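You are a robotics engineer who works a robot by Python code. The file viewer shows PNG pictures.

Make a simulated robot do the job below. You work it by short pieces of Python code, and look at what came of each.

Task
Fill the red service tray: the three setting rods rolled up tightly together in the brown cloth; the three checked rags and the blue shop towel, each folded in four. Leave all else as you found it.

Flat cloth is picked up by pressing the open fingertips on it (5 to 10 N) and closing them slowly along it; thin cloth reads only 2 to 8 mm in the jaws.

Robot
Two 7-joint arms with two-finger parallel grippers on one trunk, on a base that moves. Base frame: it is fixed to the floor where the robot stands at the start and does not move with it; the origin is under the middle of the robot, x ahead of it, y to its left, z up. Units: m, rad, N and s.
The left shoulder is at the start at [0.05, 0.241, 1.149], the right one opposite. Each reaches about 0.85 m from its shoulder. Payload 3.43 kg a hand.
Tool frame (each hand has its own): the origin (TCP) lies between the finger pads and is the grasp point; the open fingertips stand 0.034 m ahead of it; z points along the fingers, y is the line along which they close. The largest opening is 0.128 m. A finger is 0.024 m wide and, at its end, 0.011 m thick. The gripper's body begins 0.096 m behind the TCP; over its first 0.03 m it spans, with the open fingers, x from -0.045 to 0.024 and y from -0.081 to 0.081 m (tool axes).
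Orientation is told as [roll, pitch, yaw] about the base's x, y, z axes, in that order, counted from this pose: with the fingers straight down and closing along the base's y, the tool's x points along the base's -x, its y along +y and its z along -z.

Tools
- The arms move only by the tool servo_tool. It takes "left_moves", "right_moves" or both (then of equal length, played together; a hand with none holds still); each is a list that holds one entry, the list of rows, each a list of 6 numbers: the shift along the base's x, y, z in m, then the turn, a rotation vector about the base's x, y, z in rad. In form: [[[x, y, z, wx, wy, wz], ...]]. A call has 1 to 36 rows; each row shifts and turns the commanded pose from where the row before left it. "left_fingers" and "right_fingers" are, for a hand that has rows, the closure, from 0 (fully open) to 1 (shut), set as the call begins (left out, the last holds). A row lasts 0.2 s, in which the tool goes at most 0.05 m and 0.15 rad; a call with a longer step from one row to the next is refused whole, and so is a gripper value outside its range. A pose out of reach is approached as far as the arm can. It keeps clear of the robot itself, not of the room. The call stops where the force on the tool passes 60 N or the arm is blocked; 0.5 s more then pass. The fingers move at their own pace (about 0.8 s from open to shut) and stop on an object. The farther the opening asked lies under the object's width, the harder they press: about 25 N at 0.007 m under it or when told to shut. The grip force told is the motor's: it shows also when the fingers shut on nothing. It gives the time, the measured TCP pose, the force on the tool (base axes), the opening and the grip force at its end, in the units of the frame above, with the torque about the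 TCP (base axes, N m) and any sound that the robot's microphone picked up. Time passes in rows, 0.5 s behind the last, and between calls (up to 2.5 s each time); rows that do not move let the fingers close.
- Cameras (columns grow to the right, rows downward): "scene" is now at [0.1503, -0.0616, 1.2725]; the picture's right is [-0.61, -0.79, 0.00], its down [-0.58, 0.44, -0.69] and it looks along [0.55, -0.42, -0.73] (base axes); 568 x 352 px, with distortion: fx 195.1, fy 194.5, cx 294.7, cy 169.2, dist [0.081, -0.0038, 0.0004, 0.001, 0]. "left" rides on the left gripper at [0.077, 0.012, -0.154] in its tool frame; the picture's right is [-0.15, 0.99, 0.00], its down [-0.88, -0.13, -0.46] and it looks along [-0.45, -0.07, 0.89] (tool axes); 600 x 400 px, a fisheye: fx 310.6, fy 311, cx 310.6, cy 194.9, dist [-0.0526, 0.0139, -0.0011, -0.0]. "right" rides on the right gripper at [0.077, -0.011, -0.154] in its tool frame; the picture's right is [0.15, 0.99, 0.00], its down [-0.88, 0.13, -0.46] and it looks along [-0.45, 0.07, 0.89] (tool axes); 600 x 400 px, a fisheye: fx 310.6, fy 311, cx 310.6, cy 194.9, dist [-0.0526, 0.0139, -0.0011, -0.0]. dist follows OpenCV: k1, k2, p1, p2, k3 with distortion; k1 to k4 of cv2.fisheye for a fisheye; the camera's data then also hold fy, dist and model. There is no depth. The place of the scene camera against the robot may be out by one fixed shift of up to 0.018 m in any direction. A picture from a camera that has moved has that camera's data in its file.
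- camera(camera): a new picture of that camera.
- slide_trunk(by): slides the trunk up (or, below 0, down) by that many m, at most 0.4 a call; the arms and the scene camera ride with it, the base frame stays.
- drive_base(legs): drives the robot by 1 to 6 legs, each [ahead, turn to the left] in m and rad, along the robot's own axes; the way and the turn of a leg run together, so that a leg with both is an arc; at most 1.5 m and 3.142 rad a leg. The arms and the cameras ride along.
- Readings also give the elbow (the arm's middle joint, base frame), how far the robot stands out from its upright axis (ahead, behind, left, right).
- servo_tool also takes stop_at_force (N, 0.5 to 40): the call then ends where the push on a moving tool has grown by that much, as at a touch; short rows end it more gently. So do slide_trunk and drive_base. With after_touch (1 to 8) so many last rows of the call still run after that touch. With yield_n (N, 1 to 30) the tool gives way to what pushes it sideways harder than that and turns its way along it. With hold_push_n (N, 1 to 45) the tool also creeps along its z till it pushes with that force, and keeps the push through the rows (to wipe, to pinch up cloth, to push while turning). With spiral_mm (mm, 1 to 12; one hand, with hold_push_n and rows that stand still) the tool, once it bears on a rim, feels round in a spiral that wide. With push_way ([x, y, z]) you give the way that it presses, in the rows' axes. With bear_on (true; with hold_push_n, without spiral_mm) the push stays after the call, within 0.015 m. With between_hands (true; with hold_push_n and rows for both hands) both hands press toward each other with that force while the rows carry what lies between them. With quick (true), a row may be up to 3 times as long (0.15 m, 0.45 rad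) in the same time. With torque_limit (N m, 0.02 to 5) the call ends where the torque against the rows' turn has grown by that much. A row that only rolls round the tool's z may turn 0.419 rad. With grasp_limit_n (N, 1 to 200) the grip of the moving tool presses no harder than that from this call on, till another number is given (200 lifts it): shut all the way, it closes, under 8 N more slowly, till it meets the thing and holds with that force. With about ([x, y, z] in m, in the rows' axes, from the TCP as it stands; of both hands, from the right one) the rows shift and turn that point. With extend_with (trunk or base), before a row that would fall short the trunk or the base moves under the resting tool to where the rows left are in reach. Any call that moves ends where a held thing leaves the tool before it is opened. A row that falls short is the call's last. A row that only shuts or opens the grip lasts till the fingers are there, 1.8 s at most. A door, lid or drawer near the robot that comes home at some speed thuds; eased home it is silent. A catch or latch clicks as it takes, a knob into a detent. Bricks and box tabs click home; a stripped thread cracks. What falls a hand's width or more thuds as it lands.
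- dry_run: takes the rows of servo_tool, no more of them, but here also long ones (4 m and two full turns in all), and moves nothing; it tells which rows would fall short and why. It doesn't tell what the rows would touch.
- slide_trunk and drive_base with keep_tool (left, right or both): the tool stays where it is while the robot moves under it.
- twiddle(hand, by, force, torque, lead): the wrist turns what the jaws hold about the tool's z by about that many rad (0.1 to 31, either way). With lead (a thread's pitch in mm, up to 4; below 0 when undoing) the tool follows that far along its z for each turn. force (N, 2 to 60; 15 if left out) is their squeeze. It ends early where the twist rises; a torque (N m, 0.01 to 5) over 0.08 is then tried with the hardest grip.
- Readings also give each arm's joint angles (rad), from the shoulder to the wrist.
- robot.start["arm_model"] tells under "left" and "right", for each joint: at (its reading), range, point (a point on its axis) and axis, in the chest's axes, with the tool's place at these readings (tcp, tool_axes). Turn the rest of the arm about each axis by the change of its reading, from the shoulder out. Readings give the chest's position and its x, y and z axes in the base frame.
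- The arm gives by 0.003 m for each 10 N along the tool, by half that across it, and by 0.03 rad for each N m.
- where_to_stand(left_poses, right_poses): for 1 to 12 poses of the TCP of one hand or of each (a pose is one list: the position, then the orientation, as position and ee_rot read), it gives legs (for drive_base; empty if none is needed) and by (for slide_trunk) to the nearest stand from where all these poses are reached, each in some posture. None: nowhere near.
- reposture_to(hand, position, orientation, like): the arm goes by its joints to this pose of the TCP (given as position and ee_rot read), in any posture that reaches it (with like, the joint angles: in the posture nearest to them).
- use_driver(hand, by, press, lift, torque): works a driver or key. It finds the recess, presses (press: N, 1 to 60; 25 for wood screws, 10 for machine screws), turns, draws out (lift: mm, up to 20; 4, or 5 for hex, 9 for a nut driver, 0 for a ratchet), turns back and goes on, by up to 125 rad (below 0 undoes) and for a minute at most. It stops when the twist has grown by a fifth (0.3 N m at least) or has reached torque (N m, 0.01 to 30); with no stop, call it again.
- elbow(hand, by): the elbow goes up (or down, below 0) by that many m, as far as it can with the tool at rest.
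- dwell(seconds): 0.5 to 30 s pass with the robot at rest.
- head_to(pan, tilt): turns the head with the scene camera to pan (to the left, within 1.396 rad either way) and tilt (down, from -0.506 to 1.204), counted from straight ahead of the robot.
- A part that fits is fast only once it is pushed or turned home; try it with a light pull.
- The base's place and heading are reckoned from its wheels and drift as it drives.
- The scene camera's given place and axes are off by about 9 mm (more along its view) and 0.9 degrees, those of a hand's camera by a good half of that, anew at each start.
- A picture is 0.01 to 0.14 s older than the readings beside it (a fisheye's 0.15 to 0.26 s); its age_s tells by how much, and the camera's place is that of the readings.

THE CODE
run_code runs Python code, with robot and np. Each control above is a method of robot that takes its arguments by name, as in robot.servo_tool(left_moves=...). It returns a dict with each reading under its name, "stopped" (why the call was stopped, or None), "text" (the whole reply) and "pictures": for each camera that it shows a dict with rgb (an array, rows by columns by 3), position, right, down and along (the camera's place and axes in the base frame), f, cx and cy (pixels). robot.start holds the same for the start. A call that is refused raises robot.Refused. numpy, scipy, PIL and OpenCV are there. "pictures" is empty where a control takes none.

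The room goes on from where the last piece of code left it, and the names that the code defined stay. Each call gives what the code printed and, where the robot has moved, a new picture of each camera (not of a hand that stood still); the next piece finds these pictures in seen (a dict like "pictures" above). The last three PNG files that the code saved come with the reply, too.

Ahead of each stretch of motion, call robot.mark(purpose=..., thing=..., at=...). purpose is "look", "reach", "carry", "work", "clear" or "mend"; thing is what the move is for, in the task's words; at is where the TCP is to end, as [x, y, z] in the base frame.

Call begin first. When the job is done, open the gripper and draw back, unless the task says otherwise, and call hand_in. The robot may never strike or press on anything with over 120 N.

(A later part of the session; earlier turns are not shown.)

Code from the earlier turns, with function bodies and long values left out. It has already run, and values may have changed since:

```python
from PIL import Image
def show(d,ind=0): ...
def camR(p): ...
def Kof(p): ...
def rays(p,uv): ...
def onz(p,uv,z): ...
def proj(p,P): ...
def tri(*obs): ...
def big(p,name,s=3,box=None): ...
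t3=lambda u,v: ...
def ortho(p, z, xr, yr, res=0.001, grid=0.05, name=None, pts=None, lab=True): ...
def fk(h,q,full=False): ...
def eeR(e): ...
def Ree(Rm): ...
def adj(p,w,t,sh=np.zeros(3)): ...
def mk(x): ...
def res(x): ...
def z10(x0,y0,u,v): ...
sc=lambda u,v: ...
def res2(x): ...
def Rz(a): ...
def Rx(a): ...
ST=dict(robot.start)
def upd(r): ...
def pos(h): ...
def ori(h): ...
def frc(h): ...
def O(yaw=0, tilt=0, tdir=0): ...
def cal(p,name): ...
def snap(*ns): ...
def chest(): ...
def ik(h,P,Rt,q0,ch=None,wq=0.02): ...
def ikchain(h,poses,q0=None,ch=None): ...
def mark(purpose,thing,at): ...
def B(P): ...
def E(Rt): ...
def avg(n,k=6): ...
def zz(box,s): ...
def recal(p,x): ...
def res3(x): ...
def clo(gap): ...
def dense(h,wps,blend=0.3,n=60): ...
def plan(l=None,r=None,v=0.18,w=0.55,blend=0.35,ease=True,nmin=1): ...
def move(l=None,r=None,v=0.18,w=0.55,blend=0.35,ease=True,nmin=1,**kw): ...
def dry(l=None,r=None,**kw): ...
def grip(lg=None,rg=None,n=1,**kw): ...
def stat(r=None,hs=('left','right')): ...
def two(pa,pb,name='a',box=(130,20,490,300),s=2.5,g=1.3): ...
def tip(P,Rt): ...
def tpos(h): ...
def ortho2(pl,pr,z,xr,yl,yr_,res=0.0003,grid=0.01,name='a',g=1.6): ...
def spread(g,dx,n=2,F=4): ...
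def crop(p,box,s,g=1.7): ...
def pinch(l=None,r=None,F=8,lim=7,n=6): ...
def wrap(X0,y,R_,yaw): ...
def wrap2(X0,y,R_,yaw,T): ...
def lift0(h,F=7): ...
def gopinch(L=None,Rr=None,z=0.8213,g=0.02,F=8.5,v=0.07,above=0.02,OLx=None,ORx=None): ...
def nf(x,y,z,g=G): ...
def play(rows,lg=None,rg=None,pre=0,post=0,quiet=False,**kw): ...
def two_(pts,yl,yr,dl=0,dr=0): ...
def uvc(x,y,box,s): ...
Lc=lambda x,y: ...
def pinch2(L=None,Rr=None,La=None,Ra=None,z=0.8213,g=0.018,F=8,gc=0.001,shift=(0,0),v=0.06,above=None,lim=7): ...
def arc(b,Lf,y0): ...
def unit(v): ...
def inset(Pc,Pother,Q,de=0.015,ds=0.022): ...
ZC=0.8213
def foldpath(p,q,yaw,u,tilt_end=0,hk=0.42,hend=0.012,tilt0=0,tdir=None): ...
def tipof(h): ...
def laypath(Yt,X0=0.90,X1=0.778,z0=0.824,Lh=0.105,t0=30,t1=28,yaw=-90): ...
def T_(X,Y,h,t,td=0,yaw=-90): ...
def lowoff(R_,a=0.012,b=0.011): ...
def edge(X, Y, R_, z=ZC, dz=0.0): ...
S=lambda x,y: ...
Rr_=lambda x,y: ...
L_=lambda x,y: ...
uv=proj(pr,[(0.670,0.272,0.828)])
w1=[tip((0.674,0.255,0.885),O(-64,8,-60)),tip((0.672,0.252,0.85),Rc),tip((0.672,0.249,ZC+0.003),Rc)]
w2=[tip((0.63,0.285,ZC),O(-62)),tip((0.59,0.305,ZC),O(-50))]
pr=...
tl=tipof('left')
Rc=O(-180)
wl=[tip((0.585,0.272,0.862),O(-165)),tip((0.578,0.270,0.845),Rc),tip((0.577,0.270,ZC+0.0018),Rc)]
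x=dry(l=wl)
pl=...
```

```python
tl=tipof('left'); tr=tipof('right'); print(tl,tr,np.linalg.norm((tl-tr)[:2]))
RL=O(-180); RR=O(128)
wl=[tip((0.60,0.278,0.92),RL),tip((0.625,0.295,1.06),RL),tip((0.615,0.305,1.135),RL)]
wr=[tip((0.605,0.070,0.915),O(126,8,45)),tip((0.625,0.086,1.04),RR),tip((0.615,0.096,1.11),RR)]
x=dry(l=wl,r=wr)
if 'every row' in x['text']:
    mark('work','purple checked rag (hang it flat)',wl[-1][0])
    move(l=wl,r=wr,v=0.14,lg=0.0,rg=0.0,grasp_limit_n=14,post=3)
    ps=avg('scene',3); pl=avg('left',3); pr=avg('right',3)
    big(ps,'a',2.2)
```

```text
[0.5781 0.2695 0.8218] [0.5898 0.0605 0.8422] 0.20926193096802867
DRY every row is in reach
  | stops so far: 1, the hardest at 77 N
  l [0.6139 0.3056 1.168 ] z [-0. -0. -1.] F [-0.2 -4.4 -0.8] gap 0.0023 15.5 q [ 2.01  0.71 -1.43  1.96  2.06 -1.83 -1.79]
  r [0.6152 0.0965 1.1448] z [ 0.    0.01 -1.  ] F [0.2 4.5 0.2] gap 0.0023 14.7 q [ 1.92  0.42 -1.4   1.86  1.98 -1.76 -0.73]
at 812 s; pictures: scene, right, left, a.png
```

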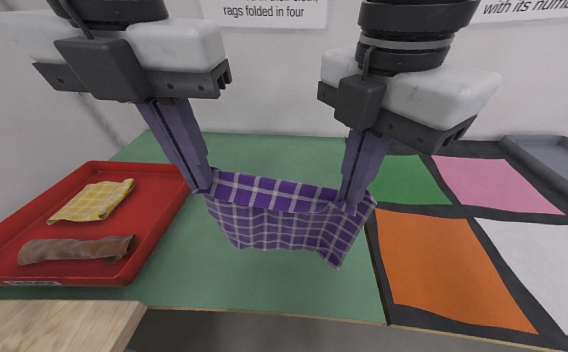

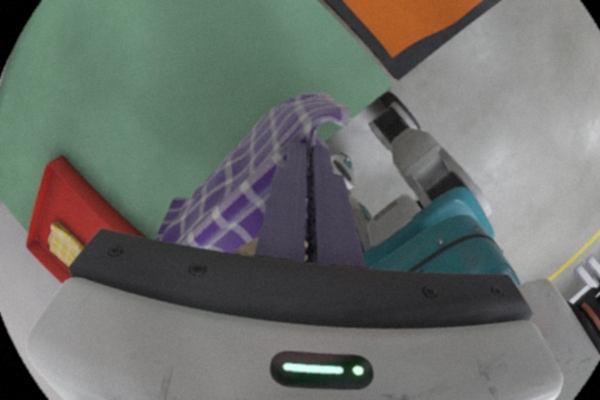

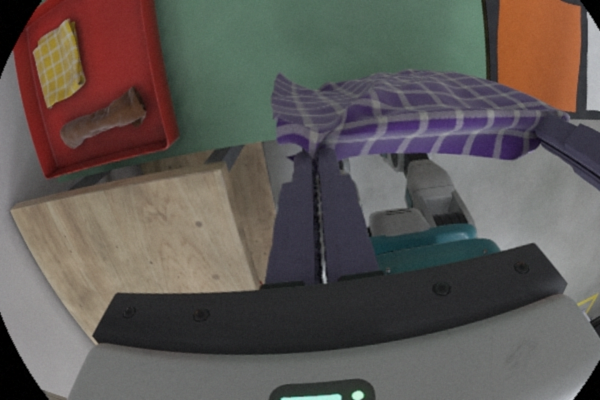

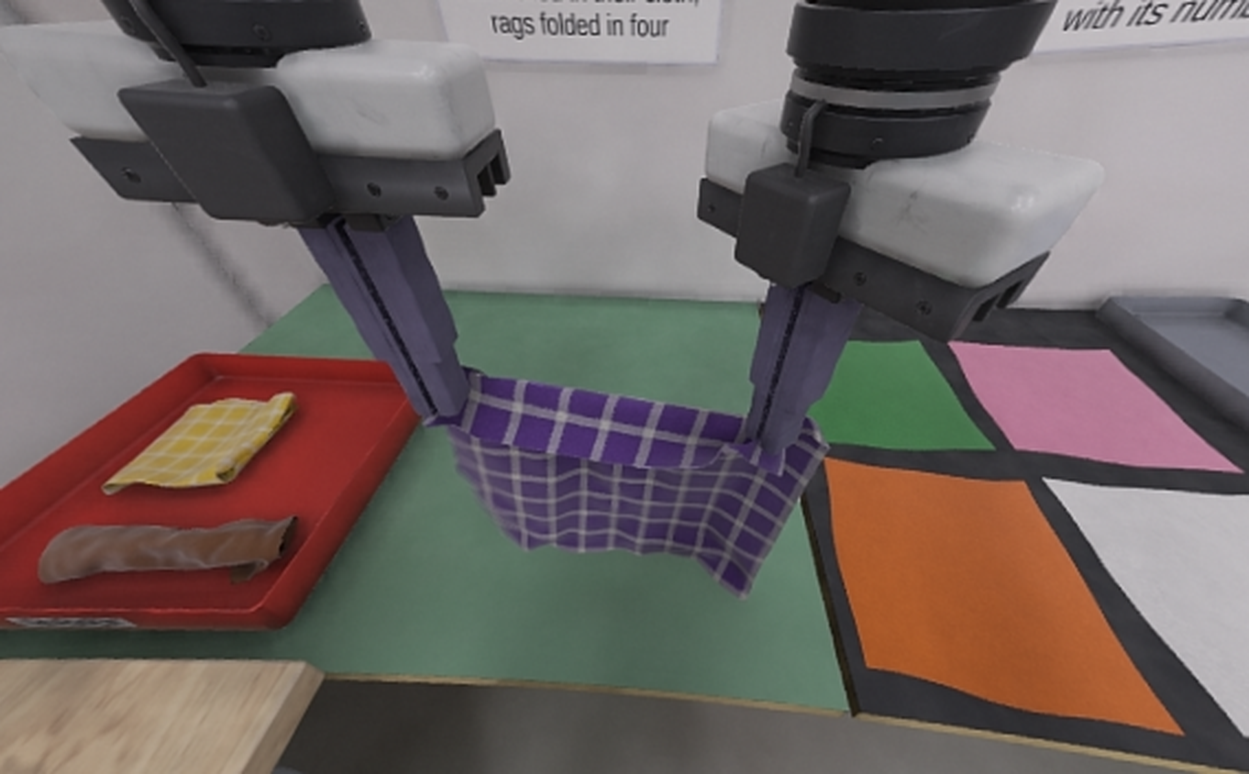

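```python
YL,YR=0.304,0.098
P=[(0.575,1.112),(0.585,1.088),(0.65,1.062),(0.715,1.025),(0.765,0.98),(0.79,0.945)]
wl=[tip((x_,YL,z_),RL) for x_,z_ in P]; wr=[tip((x_+0.012*min(1,i/3),YR,z_-0.02+0.006*min(1,i/3)),RR) for i,(x_,z_) in enumerate(P)]
x=dry(l=wl,r=wr)
if 'every row' in x['text']:
    mark('work','purple checked rag (first fold)',wl[-1][0])
    move(l=wl,r=wr,v=0.10,blend=0.4,post=1)
    ps=avg('scene',8); pl=avg('left',3); pr=avg('right',3)
    ortho(ps,0.823,(0.52,0.92),(0.0,0.40),0.0005,0.02,'a')
```

```text
DRY every row is in reach
  | stops so far: 1, the hardest at 77 N
  l [0.7906 0.3043 0.9786] z [ 0.    0.01 -1.  ] F [ 0.5 -0.2  1.7] gap 0.0023 15.3 q [ 1.64  0.51 -1.66  1.41  1.63 -1.53 -2.23]
  r [0.8018 0.0976 0.9642] z [ 0. -0. -1.] F [-1.   1.6  0.3] gap 0.0023 14.7 q [ 1.59  0.22 -1.63  1.19  1.6  -1.53 -1.27]
at 817 s; pictures: scene, right, left, a.png
```

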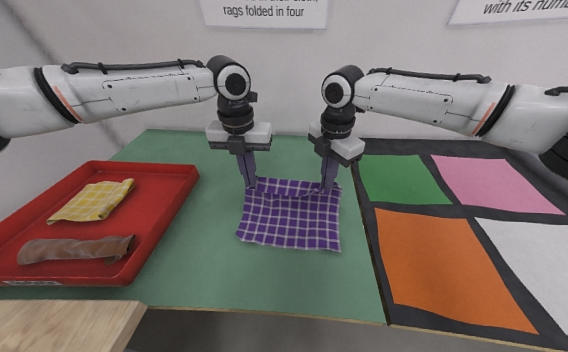

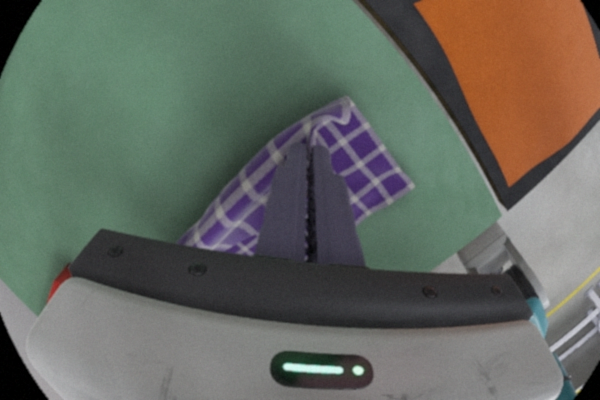

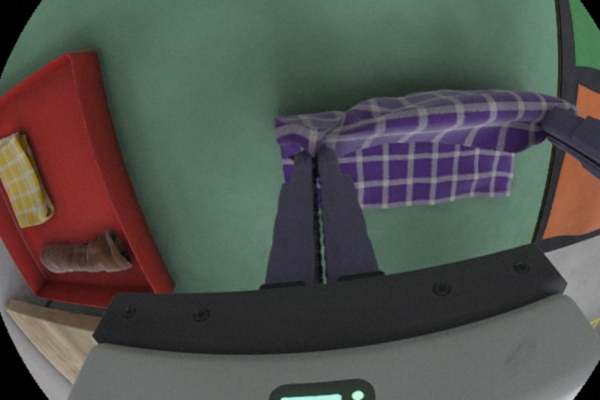

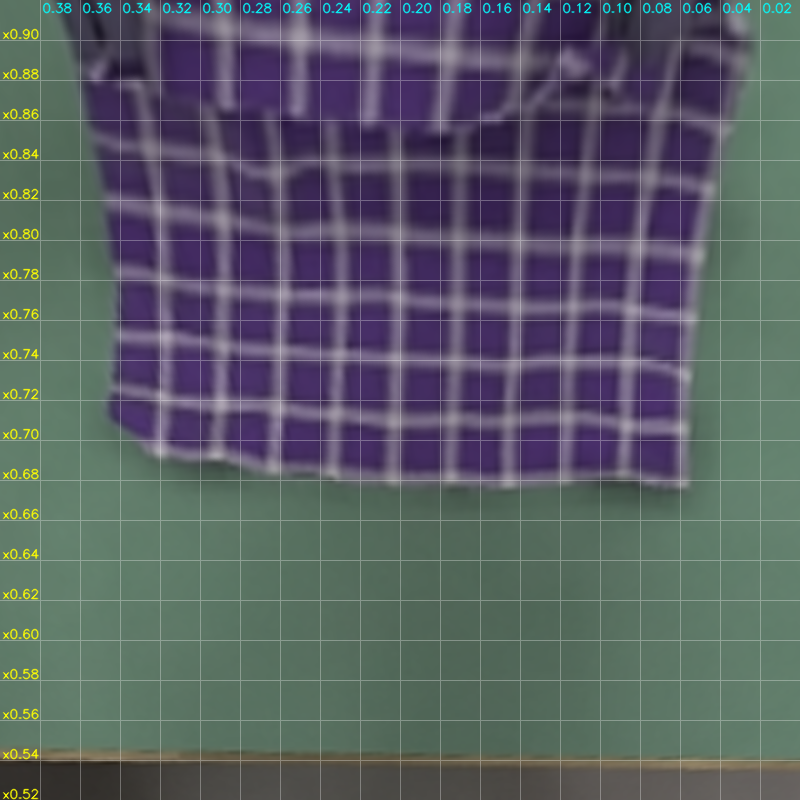

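```python
PL=[(0.79,0.303,0.922),(0.76,0.302,0.885),(0.728,0.301,0.853),(0.703,0.300,0.834)]
PR=[(0.802,0.097,0.910),(0.772,0.096,0.878),(0.74,0.095,0.850),(0.716,0.094,0.834)]
wl=[tip(p,RL) for p in PL]; wr=[tip(p,RR) for p in PR]
x=dry(l=wl,r=wr)
if 'every row' in x['text']:
    mark('work','purple checked rag (first fold)',wl[-1][0])
    move(l=wl,r=wr,v=0.08,blend=0.4,post=1)
    ps=avg('scene',8); pl=avg('left',4); pr=avg('right',4)
    ortho(ps,0.825,(0.62,0.88),(0.02,0.38),0.0004,0.02,'a'); ortho2(pl,pr,0.825,(0.62,0.88),(0.12,0.38),(0.02,0.26),0.0004,0.02,'b',1.5)
```

```text
DRY every row is in reach
  | stops so far: 1, the hardest at 77 N
  l [0.7025 0.3004 0.8686] z [ 0. -0. -1.] F [ 5.  -2.9  1.9] gap 0.0023 15.3 q [ 1.47  0.63 -1.78  1.77  1.44 -1.33 -1.97]
  r [0.7159 0.0934 0.8679] z [-0. -0. -1.] F [-0.7  0.7  0. ] gap 0.0023 14.4 q [ 1.46  0.35 -1.75  1.57  1.46 -1.35 -1.  ]
at 820 s; pictures: scene, right, left, a.png, b.png
```

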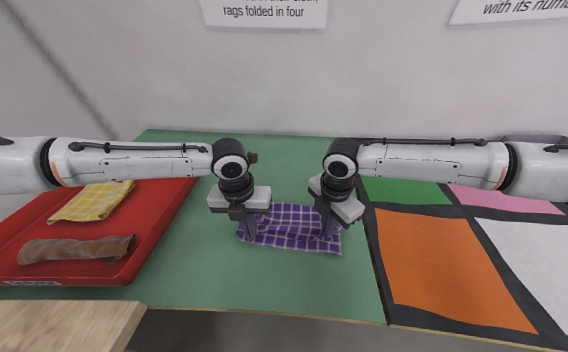

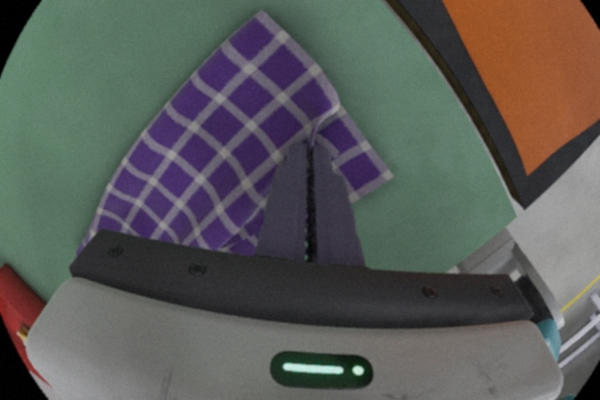

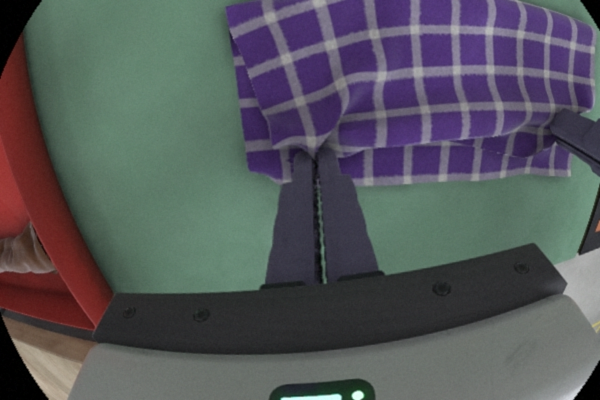

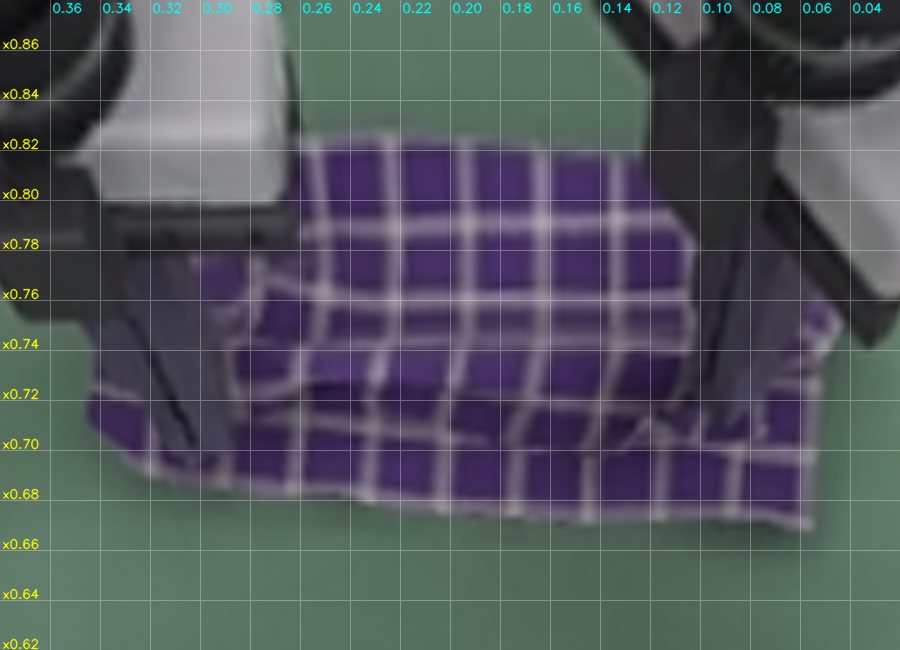

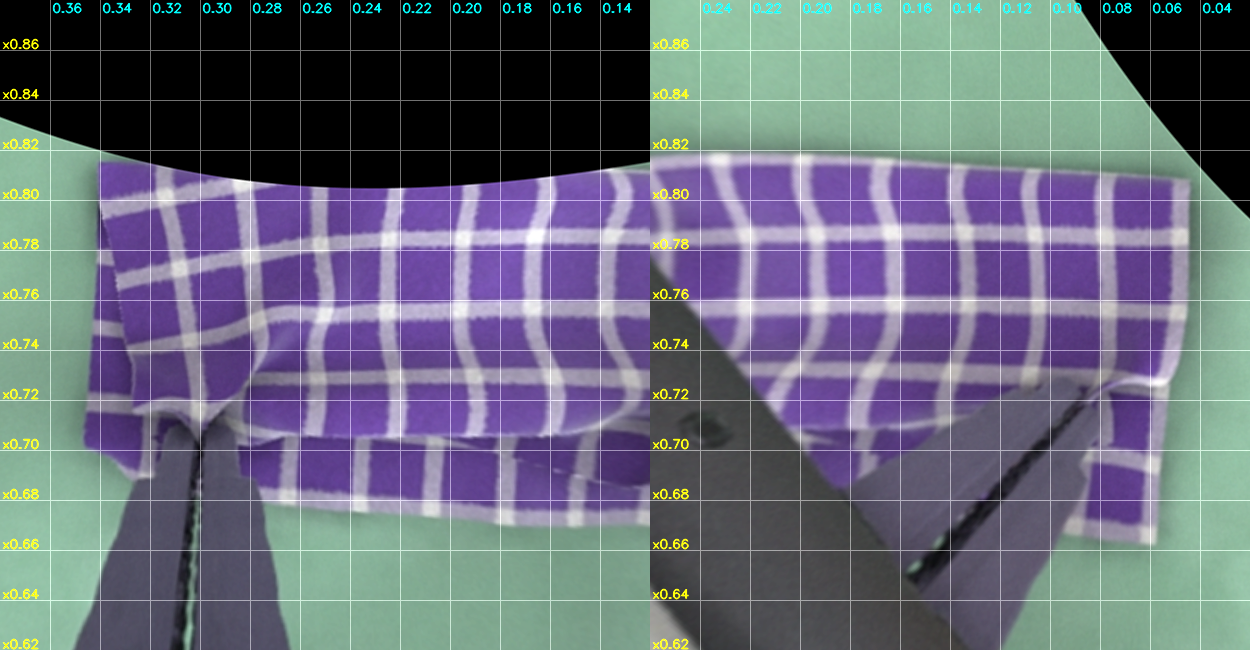

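```python
mark('work','purple checked rag (first fold)',(0.726,0.301,0.866))
move(l=[tip((0.727,0.301,0.833),RL)],r=[tip((0.718,0.096,0.832),RR)],v=0.05,quiet=True)
wl=[tip((0.722,0.303,0.85),RL),tip((0.71,0.30,0.89),RL),tip((0.70,0.27,0.915),RL)]
wr=[tip((0.712,0.092,0.85),RR),tip((0.70,0.075,0.89),RR),tip((0.68,0.02,0.935),O(110))]
mark('clear','purple checked rag',wl[-1][0])
move(l=wl,r=wr,v=0.08,lg=0.028,rg=0.028,grasp_limit_n=200,pre=2,post=1)
ps=avg('scene',8); pl=avg('left',4); pr=avg('right',4)
ortho(ps,0.825,(0.62,0.88),(0.02,0.38),0.0004,0.02,'a'); big(pl,'b',1.8)
```

```text
| stops so far: 1, the hardest at 77 N
  l [0.7    0.2699 0.9492] z [ 0.  0. -1.] F [ 1.7  1.  -0.2] gap 0.0283 0.0 q [ 1.6   0.57 -1.68  1.8   1.57 -1.47 -1.91]
  r [0.6804 0.0197 0.9693] z [ 0.  0. -1.] F [-0.3  1.4 -0.1] gap 0.0283 0.0 q [ 1.63  0.65 -1.66  1.9   1.6  -1.5  -0.68]
at 825 s; pictures: scene, right, left, a.png, b.png
```

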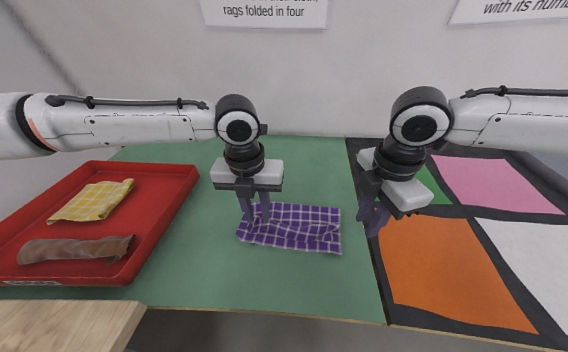

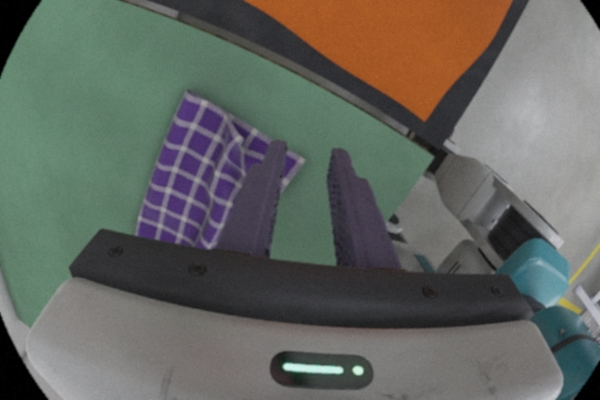

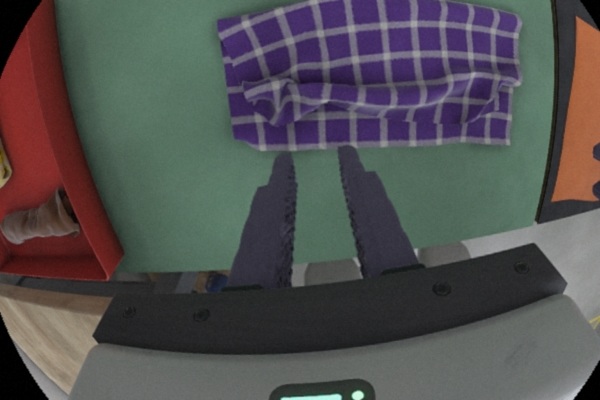

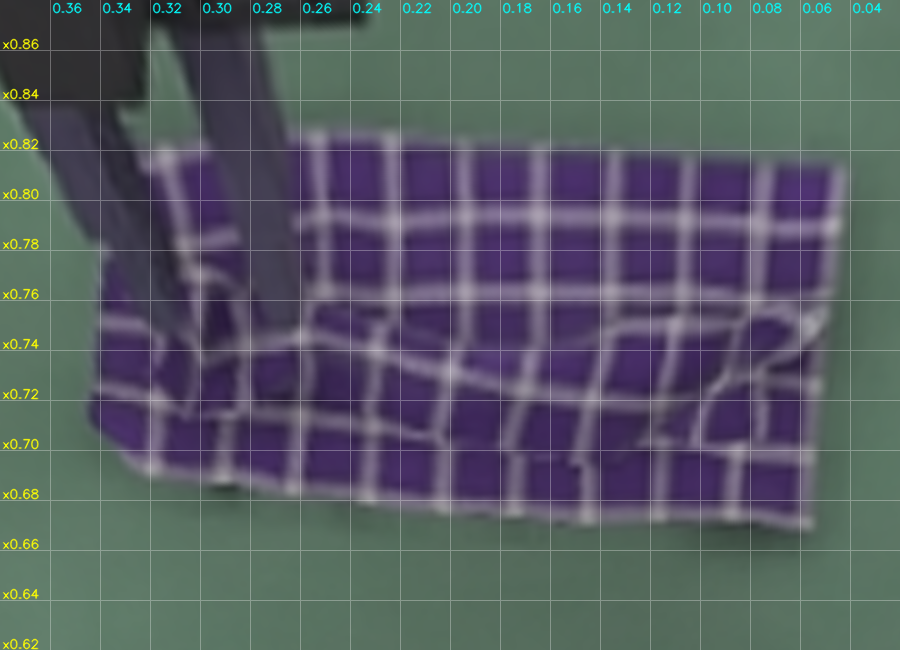

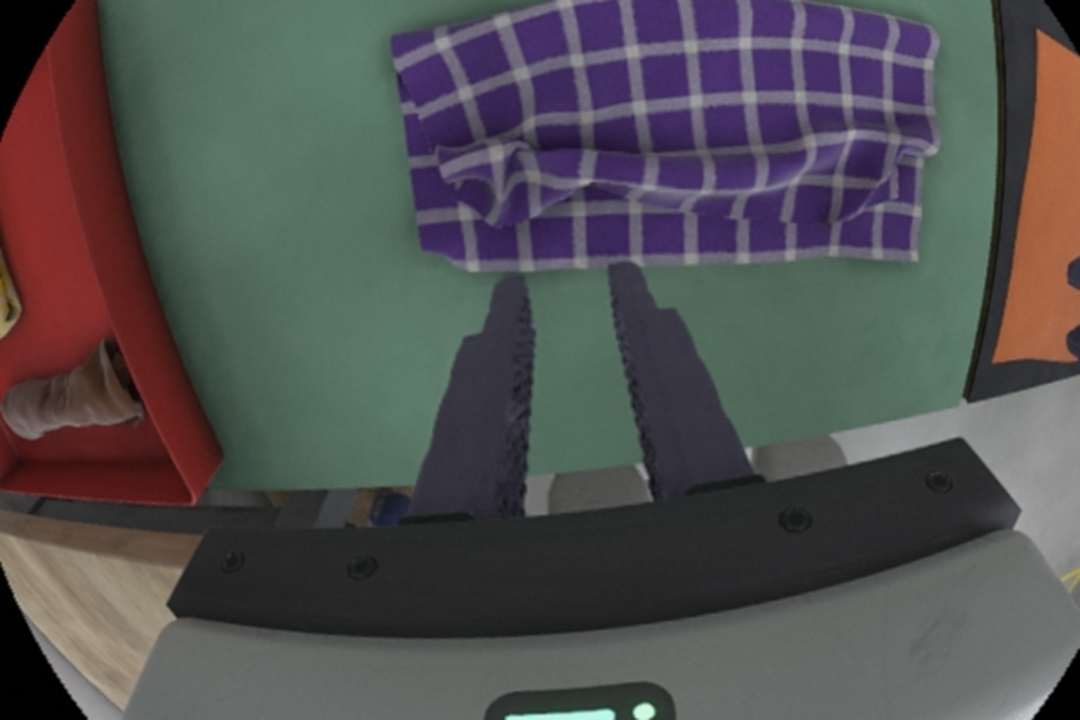

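```python
Ry=O(-183); Py=np.array([0.760,0.195])
wl=[tip((0.745,0.21,0.885),Ry),tip((Py[0],Py[1],0.853),Ry),tip((Py[0],Py[1],0.8245),Ry)]
wr=[tip((0.665,-0.02,0.96),O(100)),tip((0.65,-0.05,0.98),O(92)),tip((0.645,-0.055,0.985),O(90))]
x=dry(l=wl,r=wr)
if 'every row' in x['text']:
    mark('reach','purple checked rag (middle of the doubled strip)',wl[-1][0])
    move(l=wl,r=wr,v=0.09,blend=0.25,lg=0.078,grasp_limit_n=14,quiet=True)
    print(ST['left_finger_gap'])
    play({'left':np.zeros((3,6))},hold_push_n=9,quiet=True)
    play({'left':np.zeros((9,6))},lg=0.001,grasp_limit_n=7,hold_push_n=9)
    pl=avg('left',4); ps=avg('scene',6)
    big(pl,'a',1.8); ortho(ps,0.825,(0.62,0.88),(0.02,0.38),0.0004,0.02,'b')
```

```text
DRY every row is in reach
0.0775
  | stops so far: 1, the hardest at 77 N
  l [0.7609 0.1949 0.8561] z [-0. -0. -1.] F [-0.3  0.6 10.4] gap 0.0039 6.5 q [ 1.42  0.24 -1.73  1.31  1.48 -1.34 -2.09]
at 835 s; pictures: scene, right, left, a.png, b.png
```

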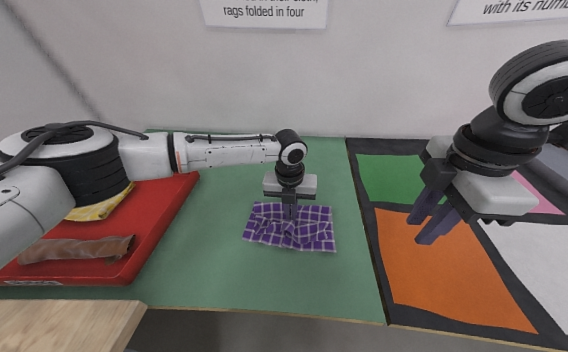

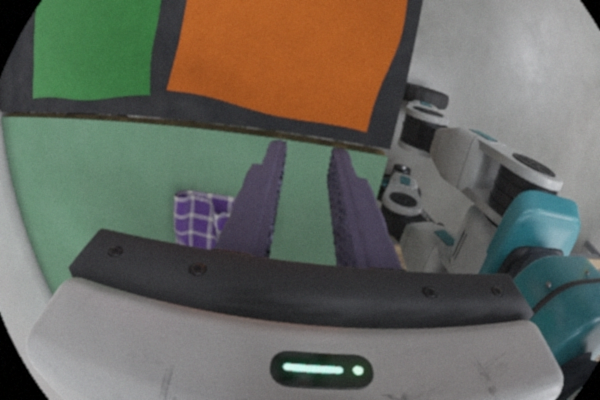

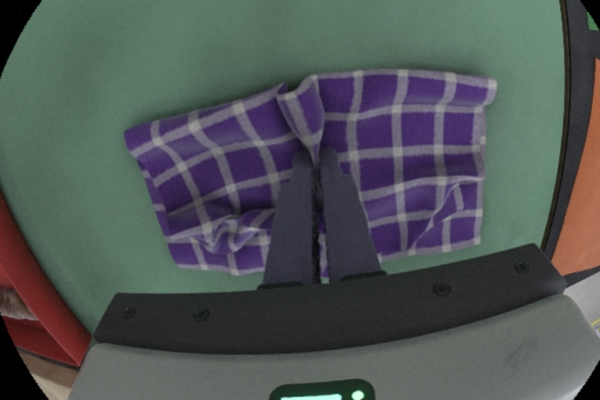

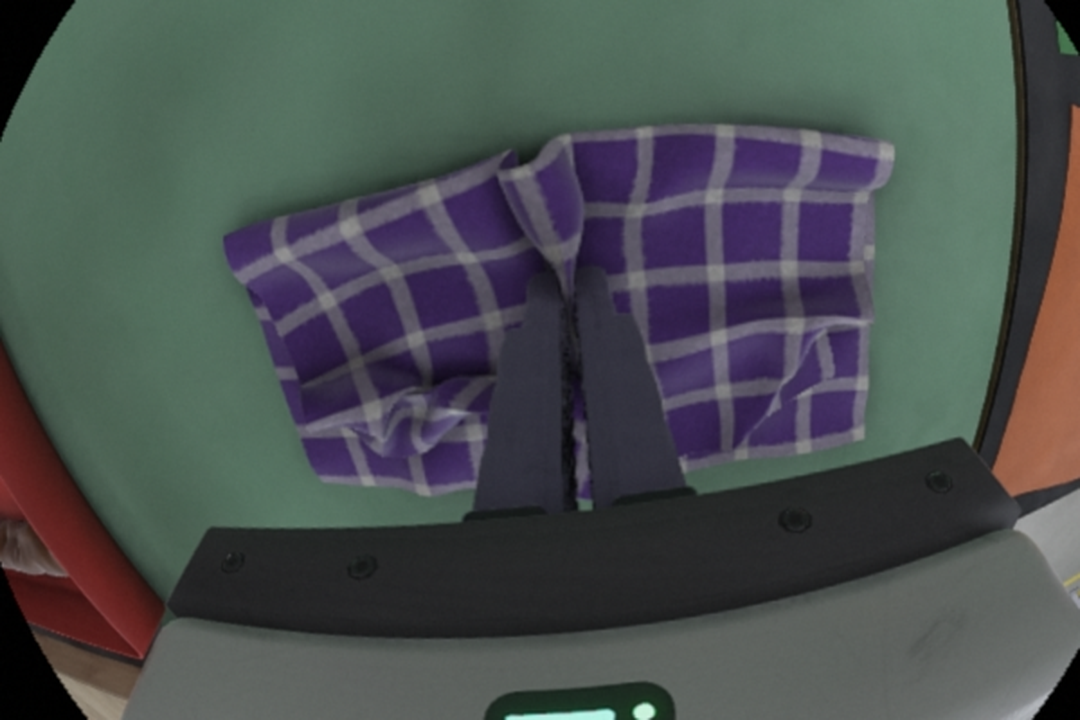

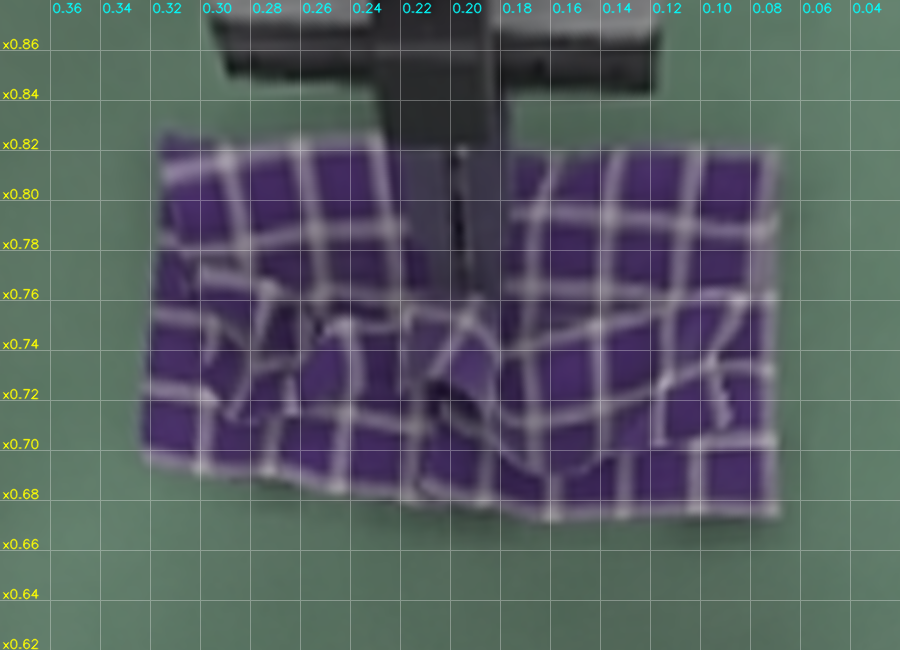

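```python
wl=[tip((0.76,0.197,0.93),Ry),tip((0.765,0.24,1.01),O(-165)),tip((0.79,0.44,1.035),O(-110,8,0))]
x=dry(l=wl)
if 'every row' in x['text']:
    mark('carry','purple checked rag, folded in four, to the red tray',wl[-1][0])
    move(l=wl,v=0.13,lg=0.0,grasp_limit_n=13,post=2)
    r=upd(robot.head_to(pan=0.62,tilt=0.78))
    ps=avg('scene',6); pl=avg('left',4)
    Image.fromarray(crop(ps,(160,60,400,220),5,1.4)).save('a.png'); big(pl,'b',1.8)
```

```text
DRY every row is in reach
  | stops so far: 1, the hardest at 77 N
  l [0.7841 0.4398 1.0677] z [ 0.14  0.   -0.99] F [ 1.3 -1.7 -0.9] gap 0.0032 11.9 q [ 1.8   0.88 -1.6   1.6   1.63 -1.61 -1.2 ]
at 841 s; pictures: scene, left, a.png, b.png
```

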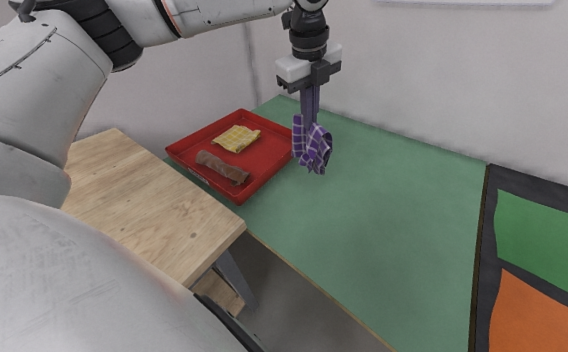

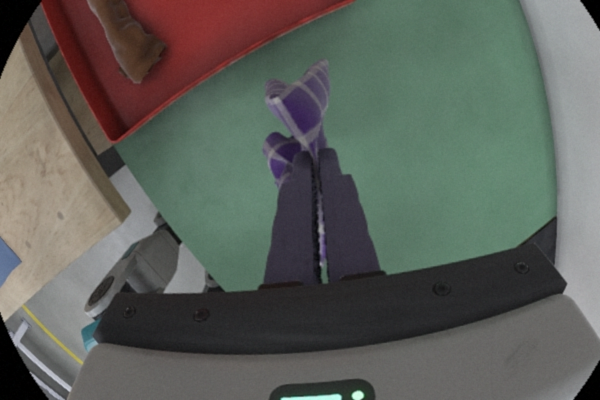

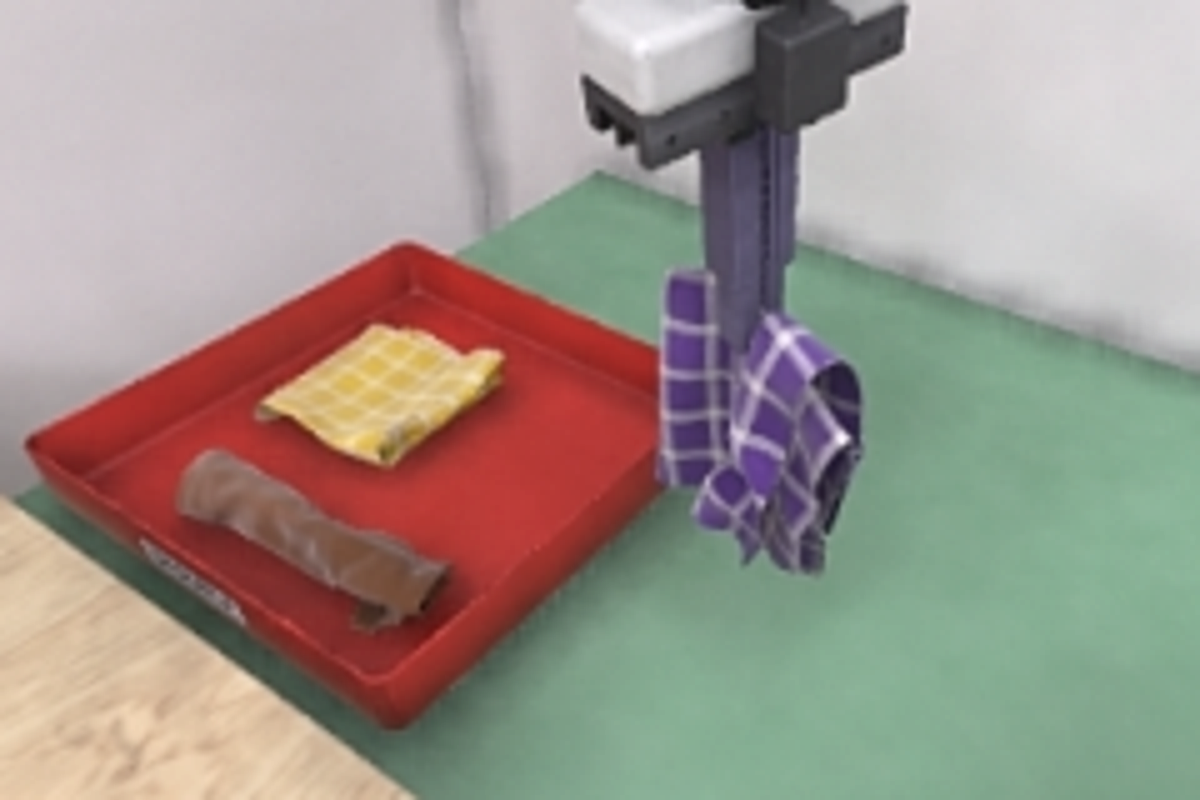

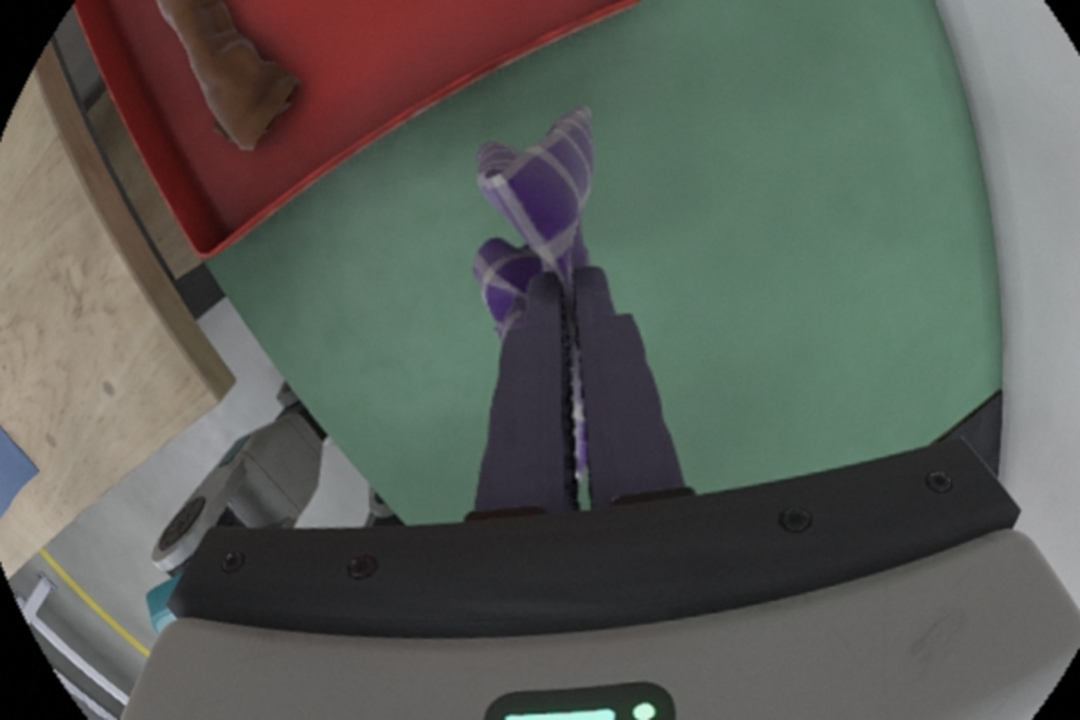

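```python
ps=avg('scene',20); pr=avg('right',6)
Image.fromarray(crop(ps,(280,100,350,185),11,1.7)).save('a.png'); big(pr,'b',1.8)
```

```text
at 841 s; pictures: a.png, b.png
```

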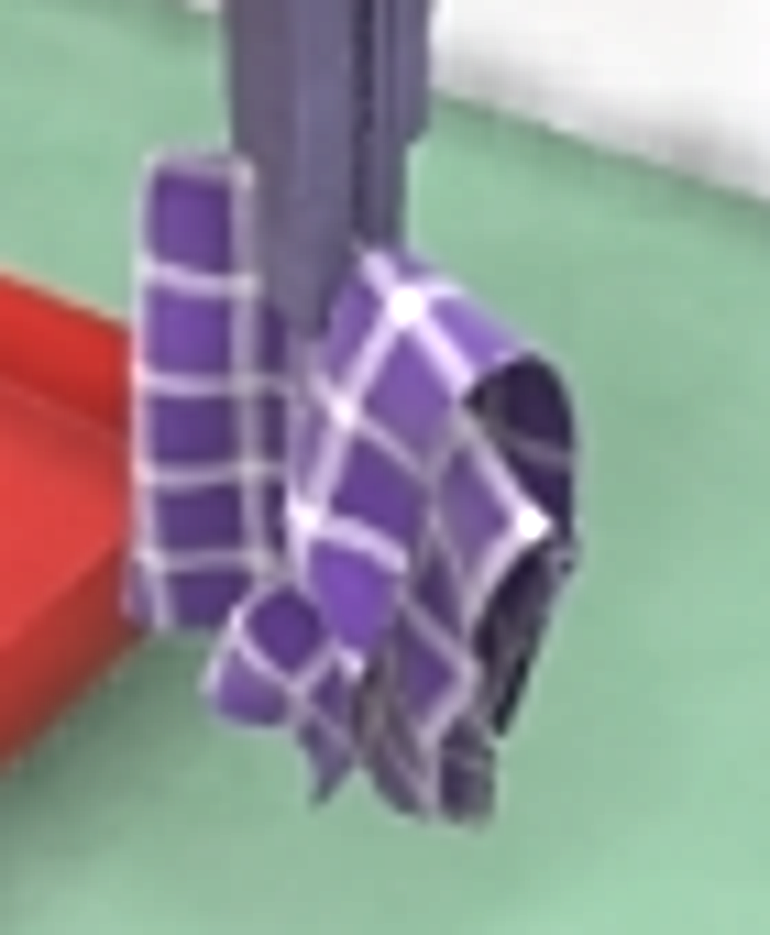

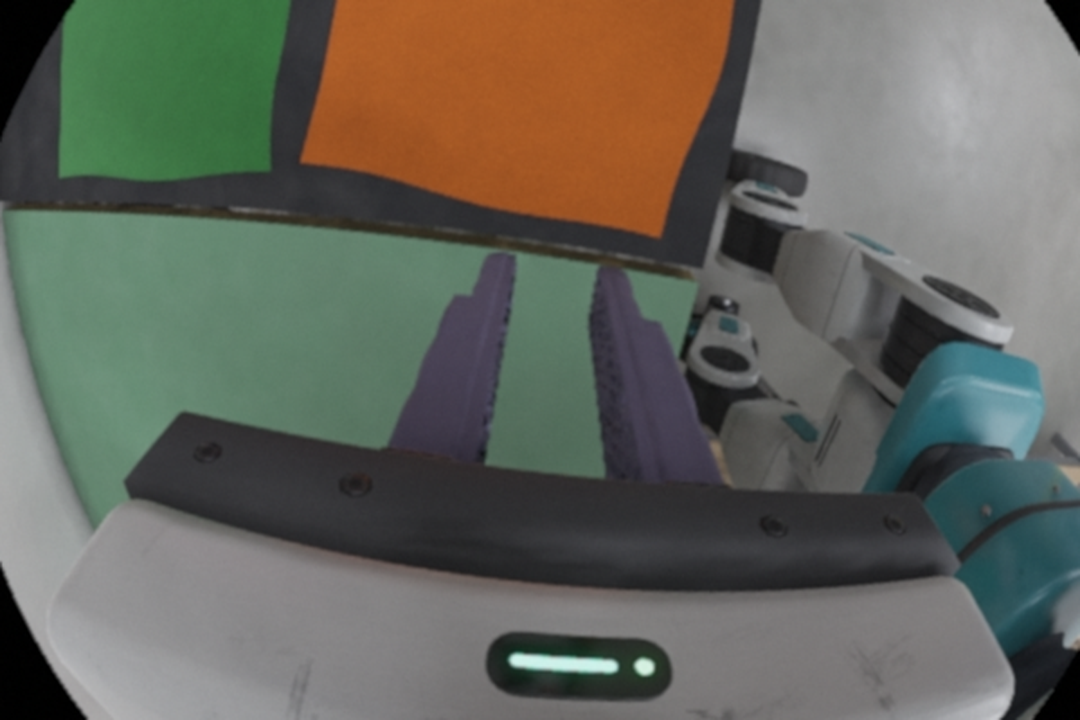

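```python
Yt=0.648
w1=[T_(0.87,0.58,0.22,28,0,-96),T_(0.955,Yt,0.215,50),T_(0.968,Yt,0.165,53)]
w2=[T_(0.955,Yt,0.14,51),T_(0.91,Yt,0.112,45),T_(0.87,Yt,0.09,39),T_(0.83,Yt,0.068,33),T_(0.79,Yt,0.042,29),T_(0.758,Yt,0.016,28)]
x=dry(l=w1+w2)
if 'every row' in x['text']:
    mark('carry','purple checked rag, folded in four, into the red tray',w2[-1][0])
    move(l=w1,v=0.15,blend=0.4,quiet=True)
    move(l=w2,v=0.09,blend=0.3,post=1)
    ps=avg('scene',10); pl=avg('left',4)
    Image.fromarray(crop(ps,(190,95,320,195),8,1.4)).save('a.png')
    im=ortho(pl,0.832,(0.69,0.94),(0.53,0.78),0.0003,0.02)
    Image.fromarray(np.clip(im*1.6,0,255).astype(np.uint8)).save('b.png')
```

```text
DRY every row is in reach
  | stops so far: 1, the hardest at 77 N
  l [0.7416 0.6473 0.8702] z [ 0.47  0.   -0.88] F [ 2.  -1.3  4.2] gap 0.0032 11.7 q [ 1.3   1.48 -1.7   1.72  1.28 -0.72 -1.18]
at 848 s; pictures: scene, left, a.png, b.png
```

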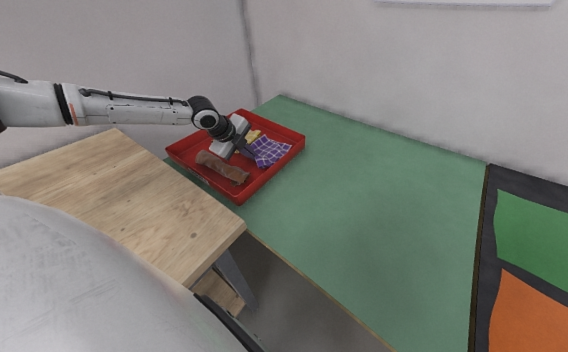

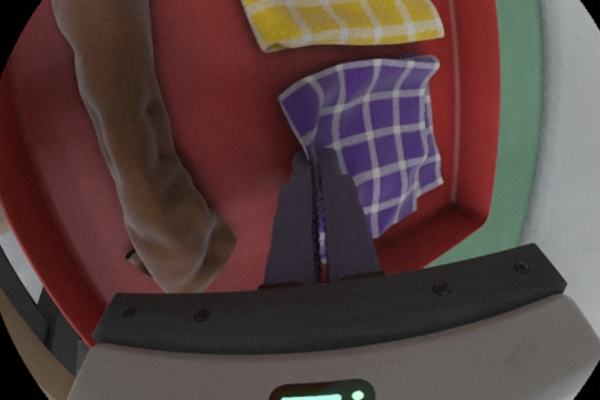

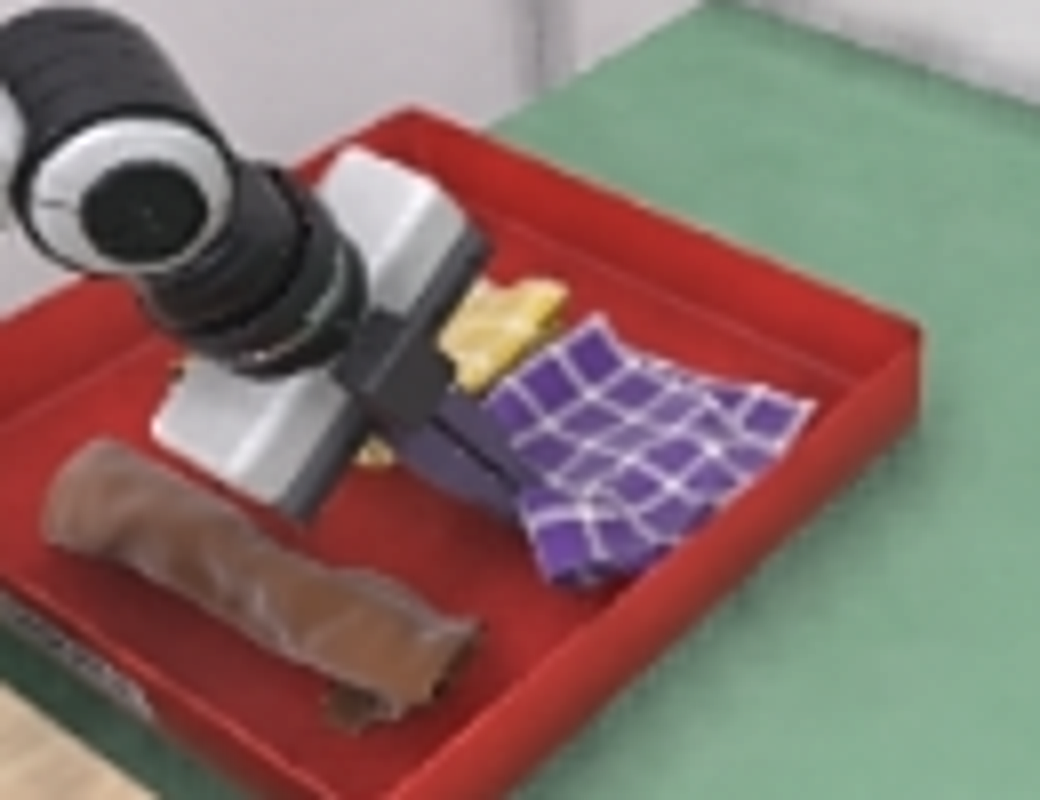

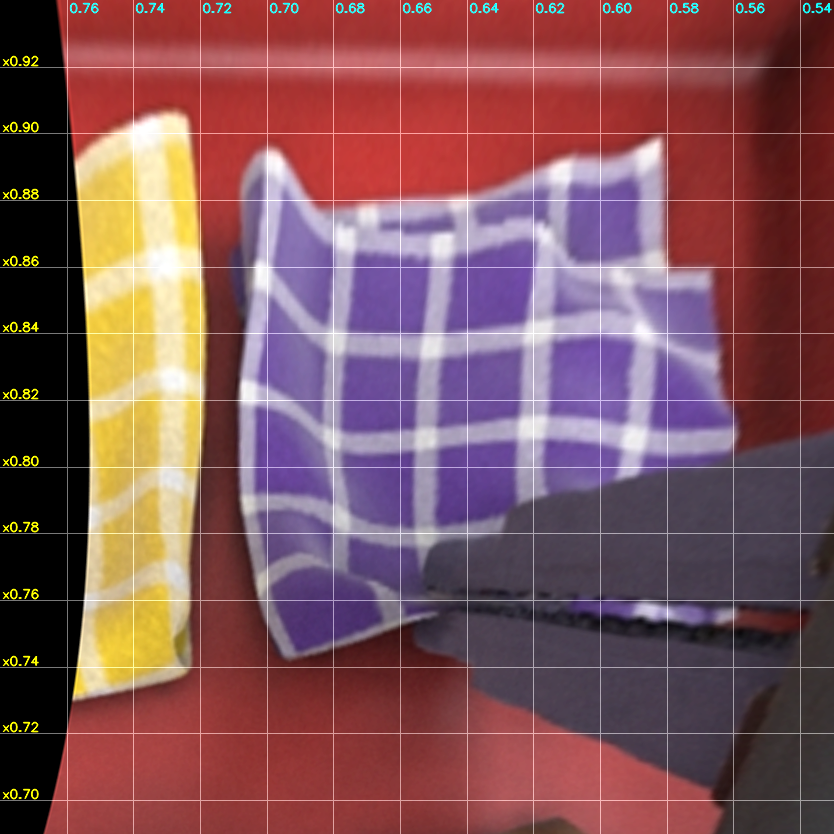

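```python
wl=[T_(0.750,Yt,0.022,28),T_(0.733,Yt,0.042,27),T_(0.722,Yt,0.08,22),T_(0.76,Yt-0.06,0.14,8)]
x=dry(l=wl)
if 'every row' in x['text']:
    mark('clear','purple checked rag in the tray',wl[-1][0])
    move(l=wl,v=0.09,blend=0.35,lg=0.026,grasp_limit_n=200,pre=2,post=1)
    ps=avg('scene',12); pl=avg('left',6)
    Image.fromarray(crop(ps,(190,105,320,205),8,1.4)).save('a.png')
    im=ortho(pl,0.832,(0.58,0.94),(0.53,0.80),0.0004,0.02)
    Image.fromarray(np.clip(im*1.6,0,255).astype(np.uint8)).save('b.png')
```

```text
DRY every row is in reach
  | stops so far: 1, the hardest at 77 N
  l [0.7552 0.5878 0.9978] z [ 0.14  0.   -0.99] F [0.7 0.2 0.1] gap 0.0262 0.0 q [ 1.59  1.22 -1.52  1.59  1.52 -1.51 -1.2 ]
at 851 s; pictures: scene, left, a.png, b.png
```

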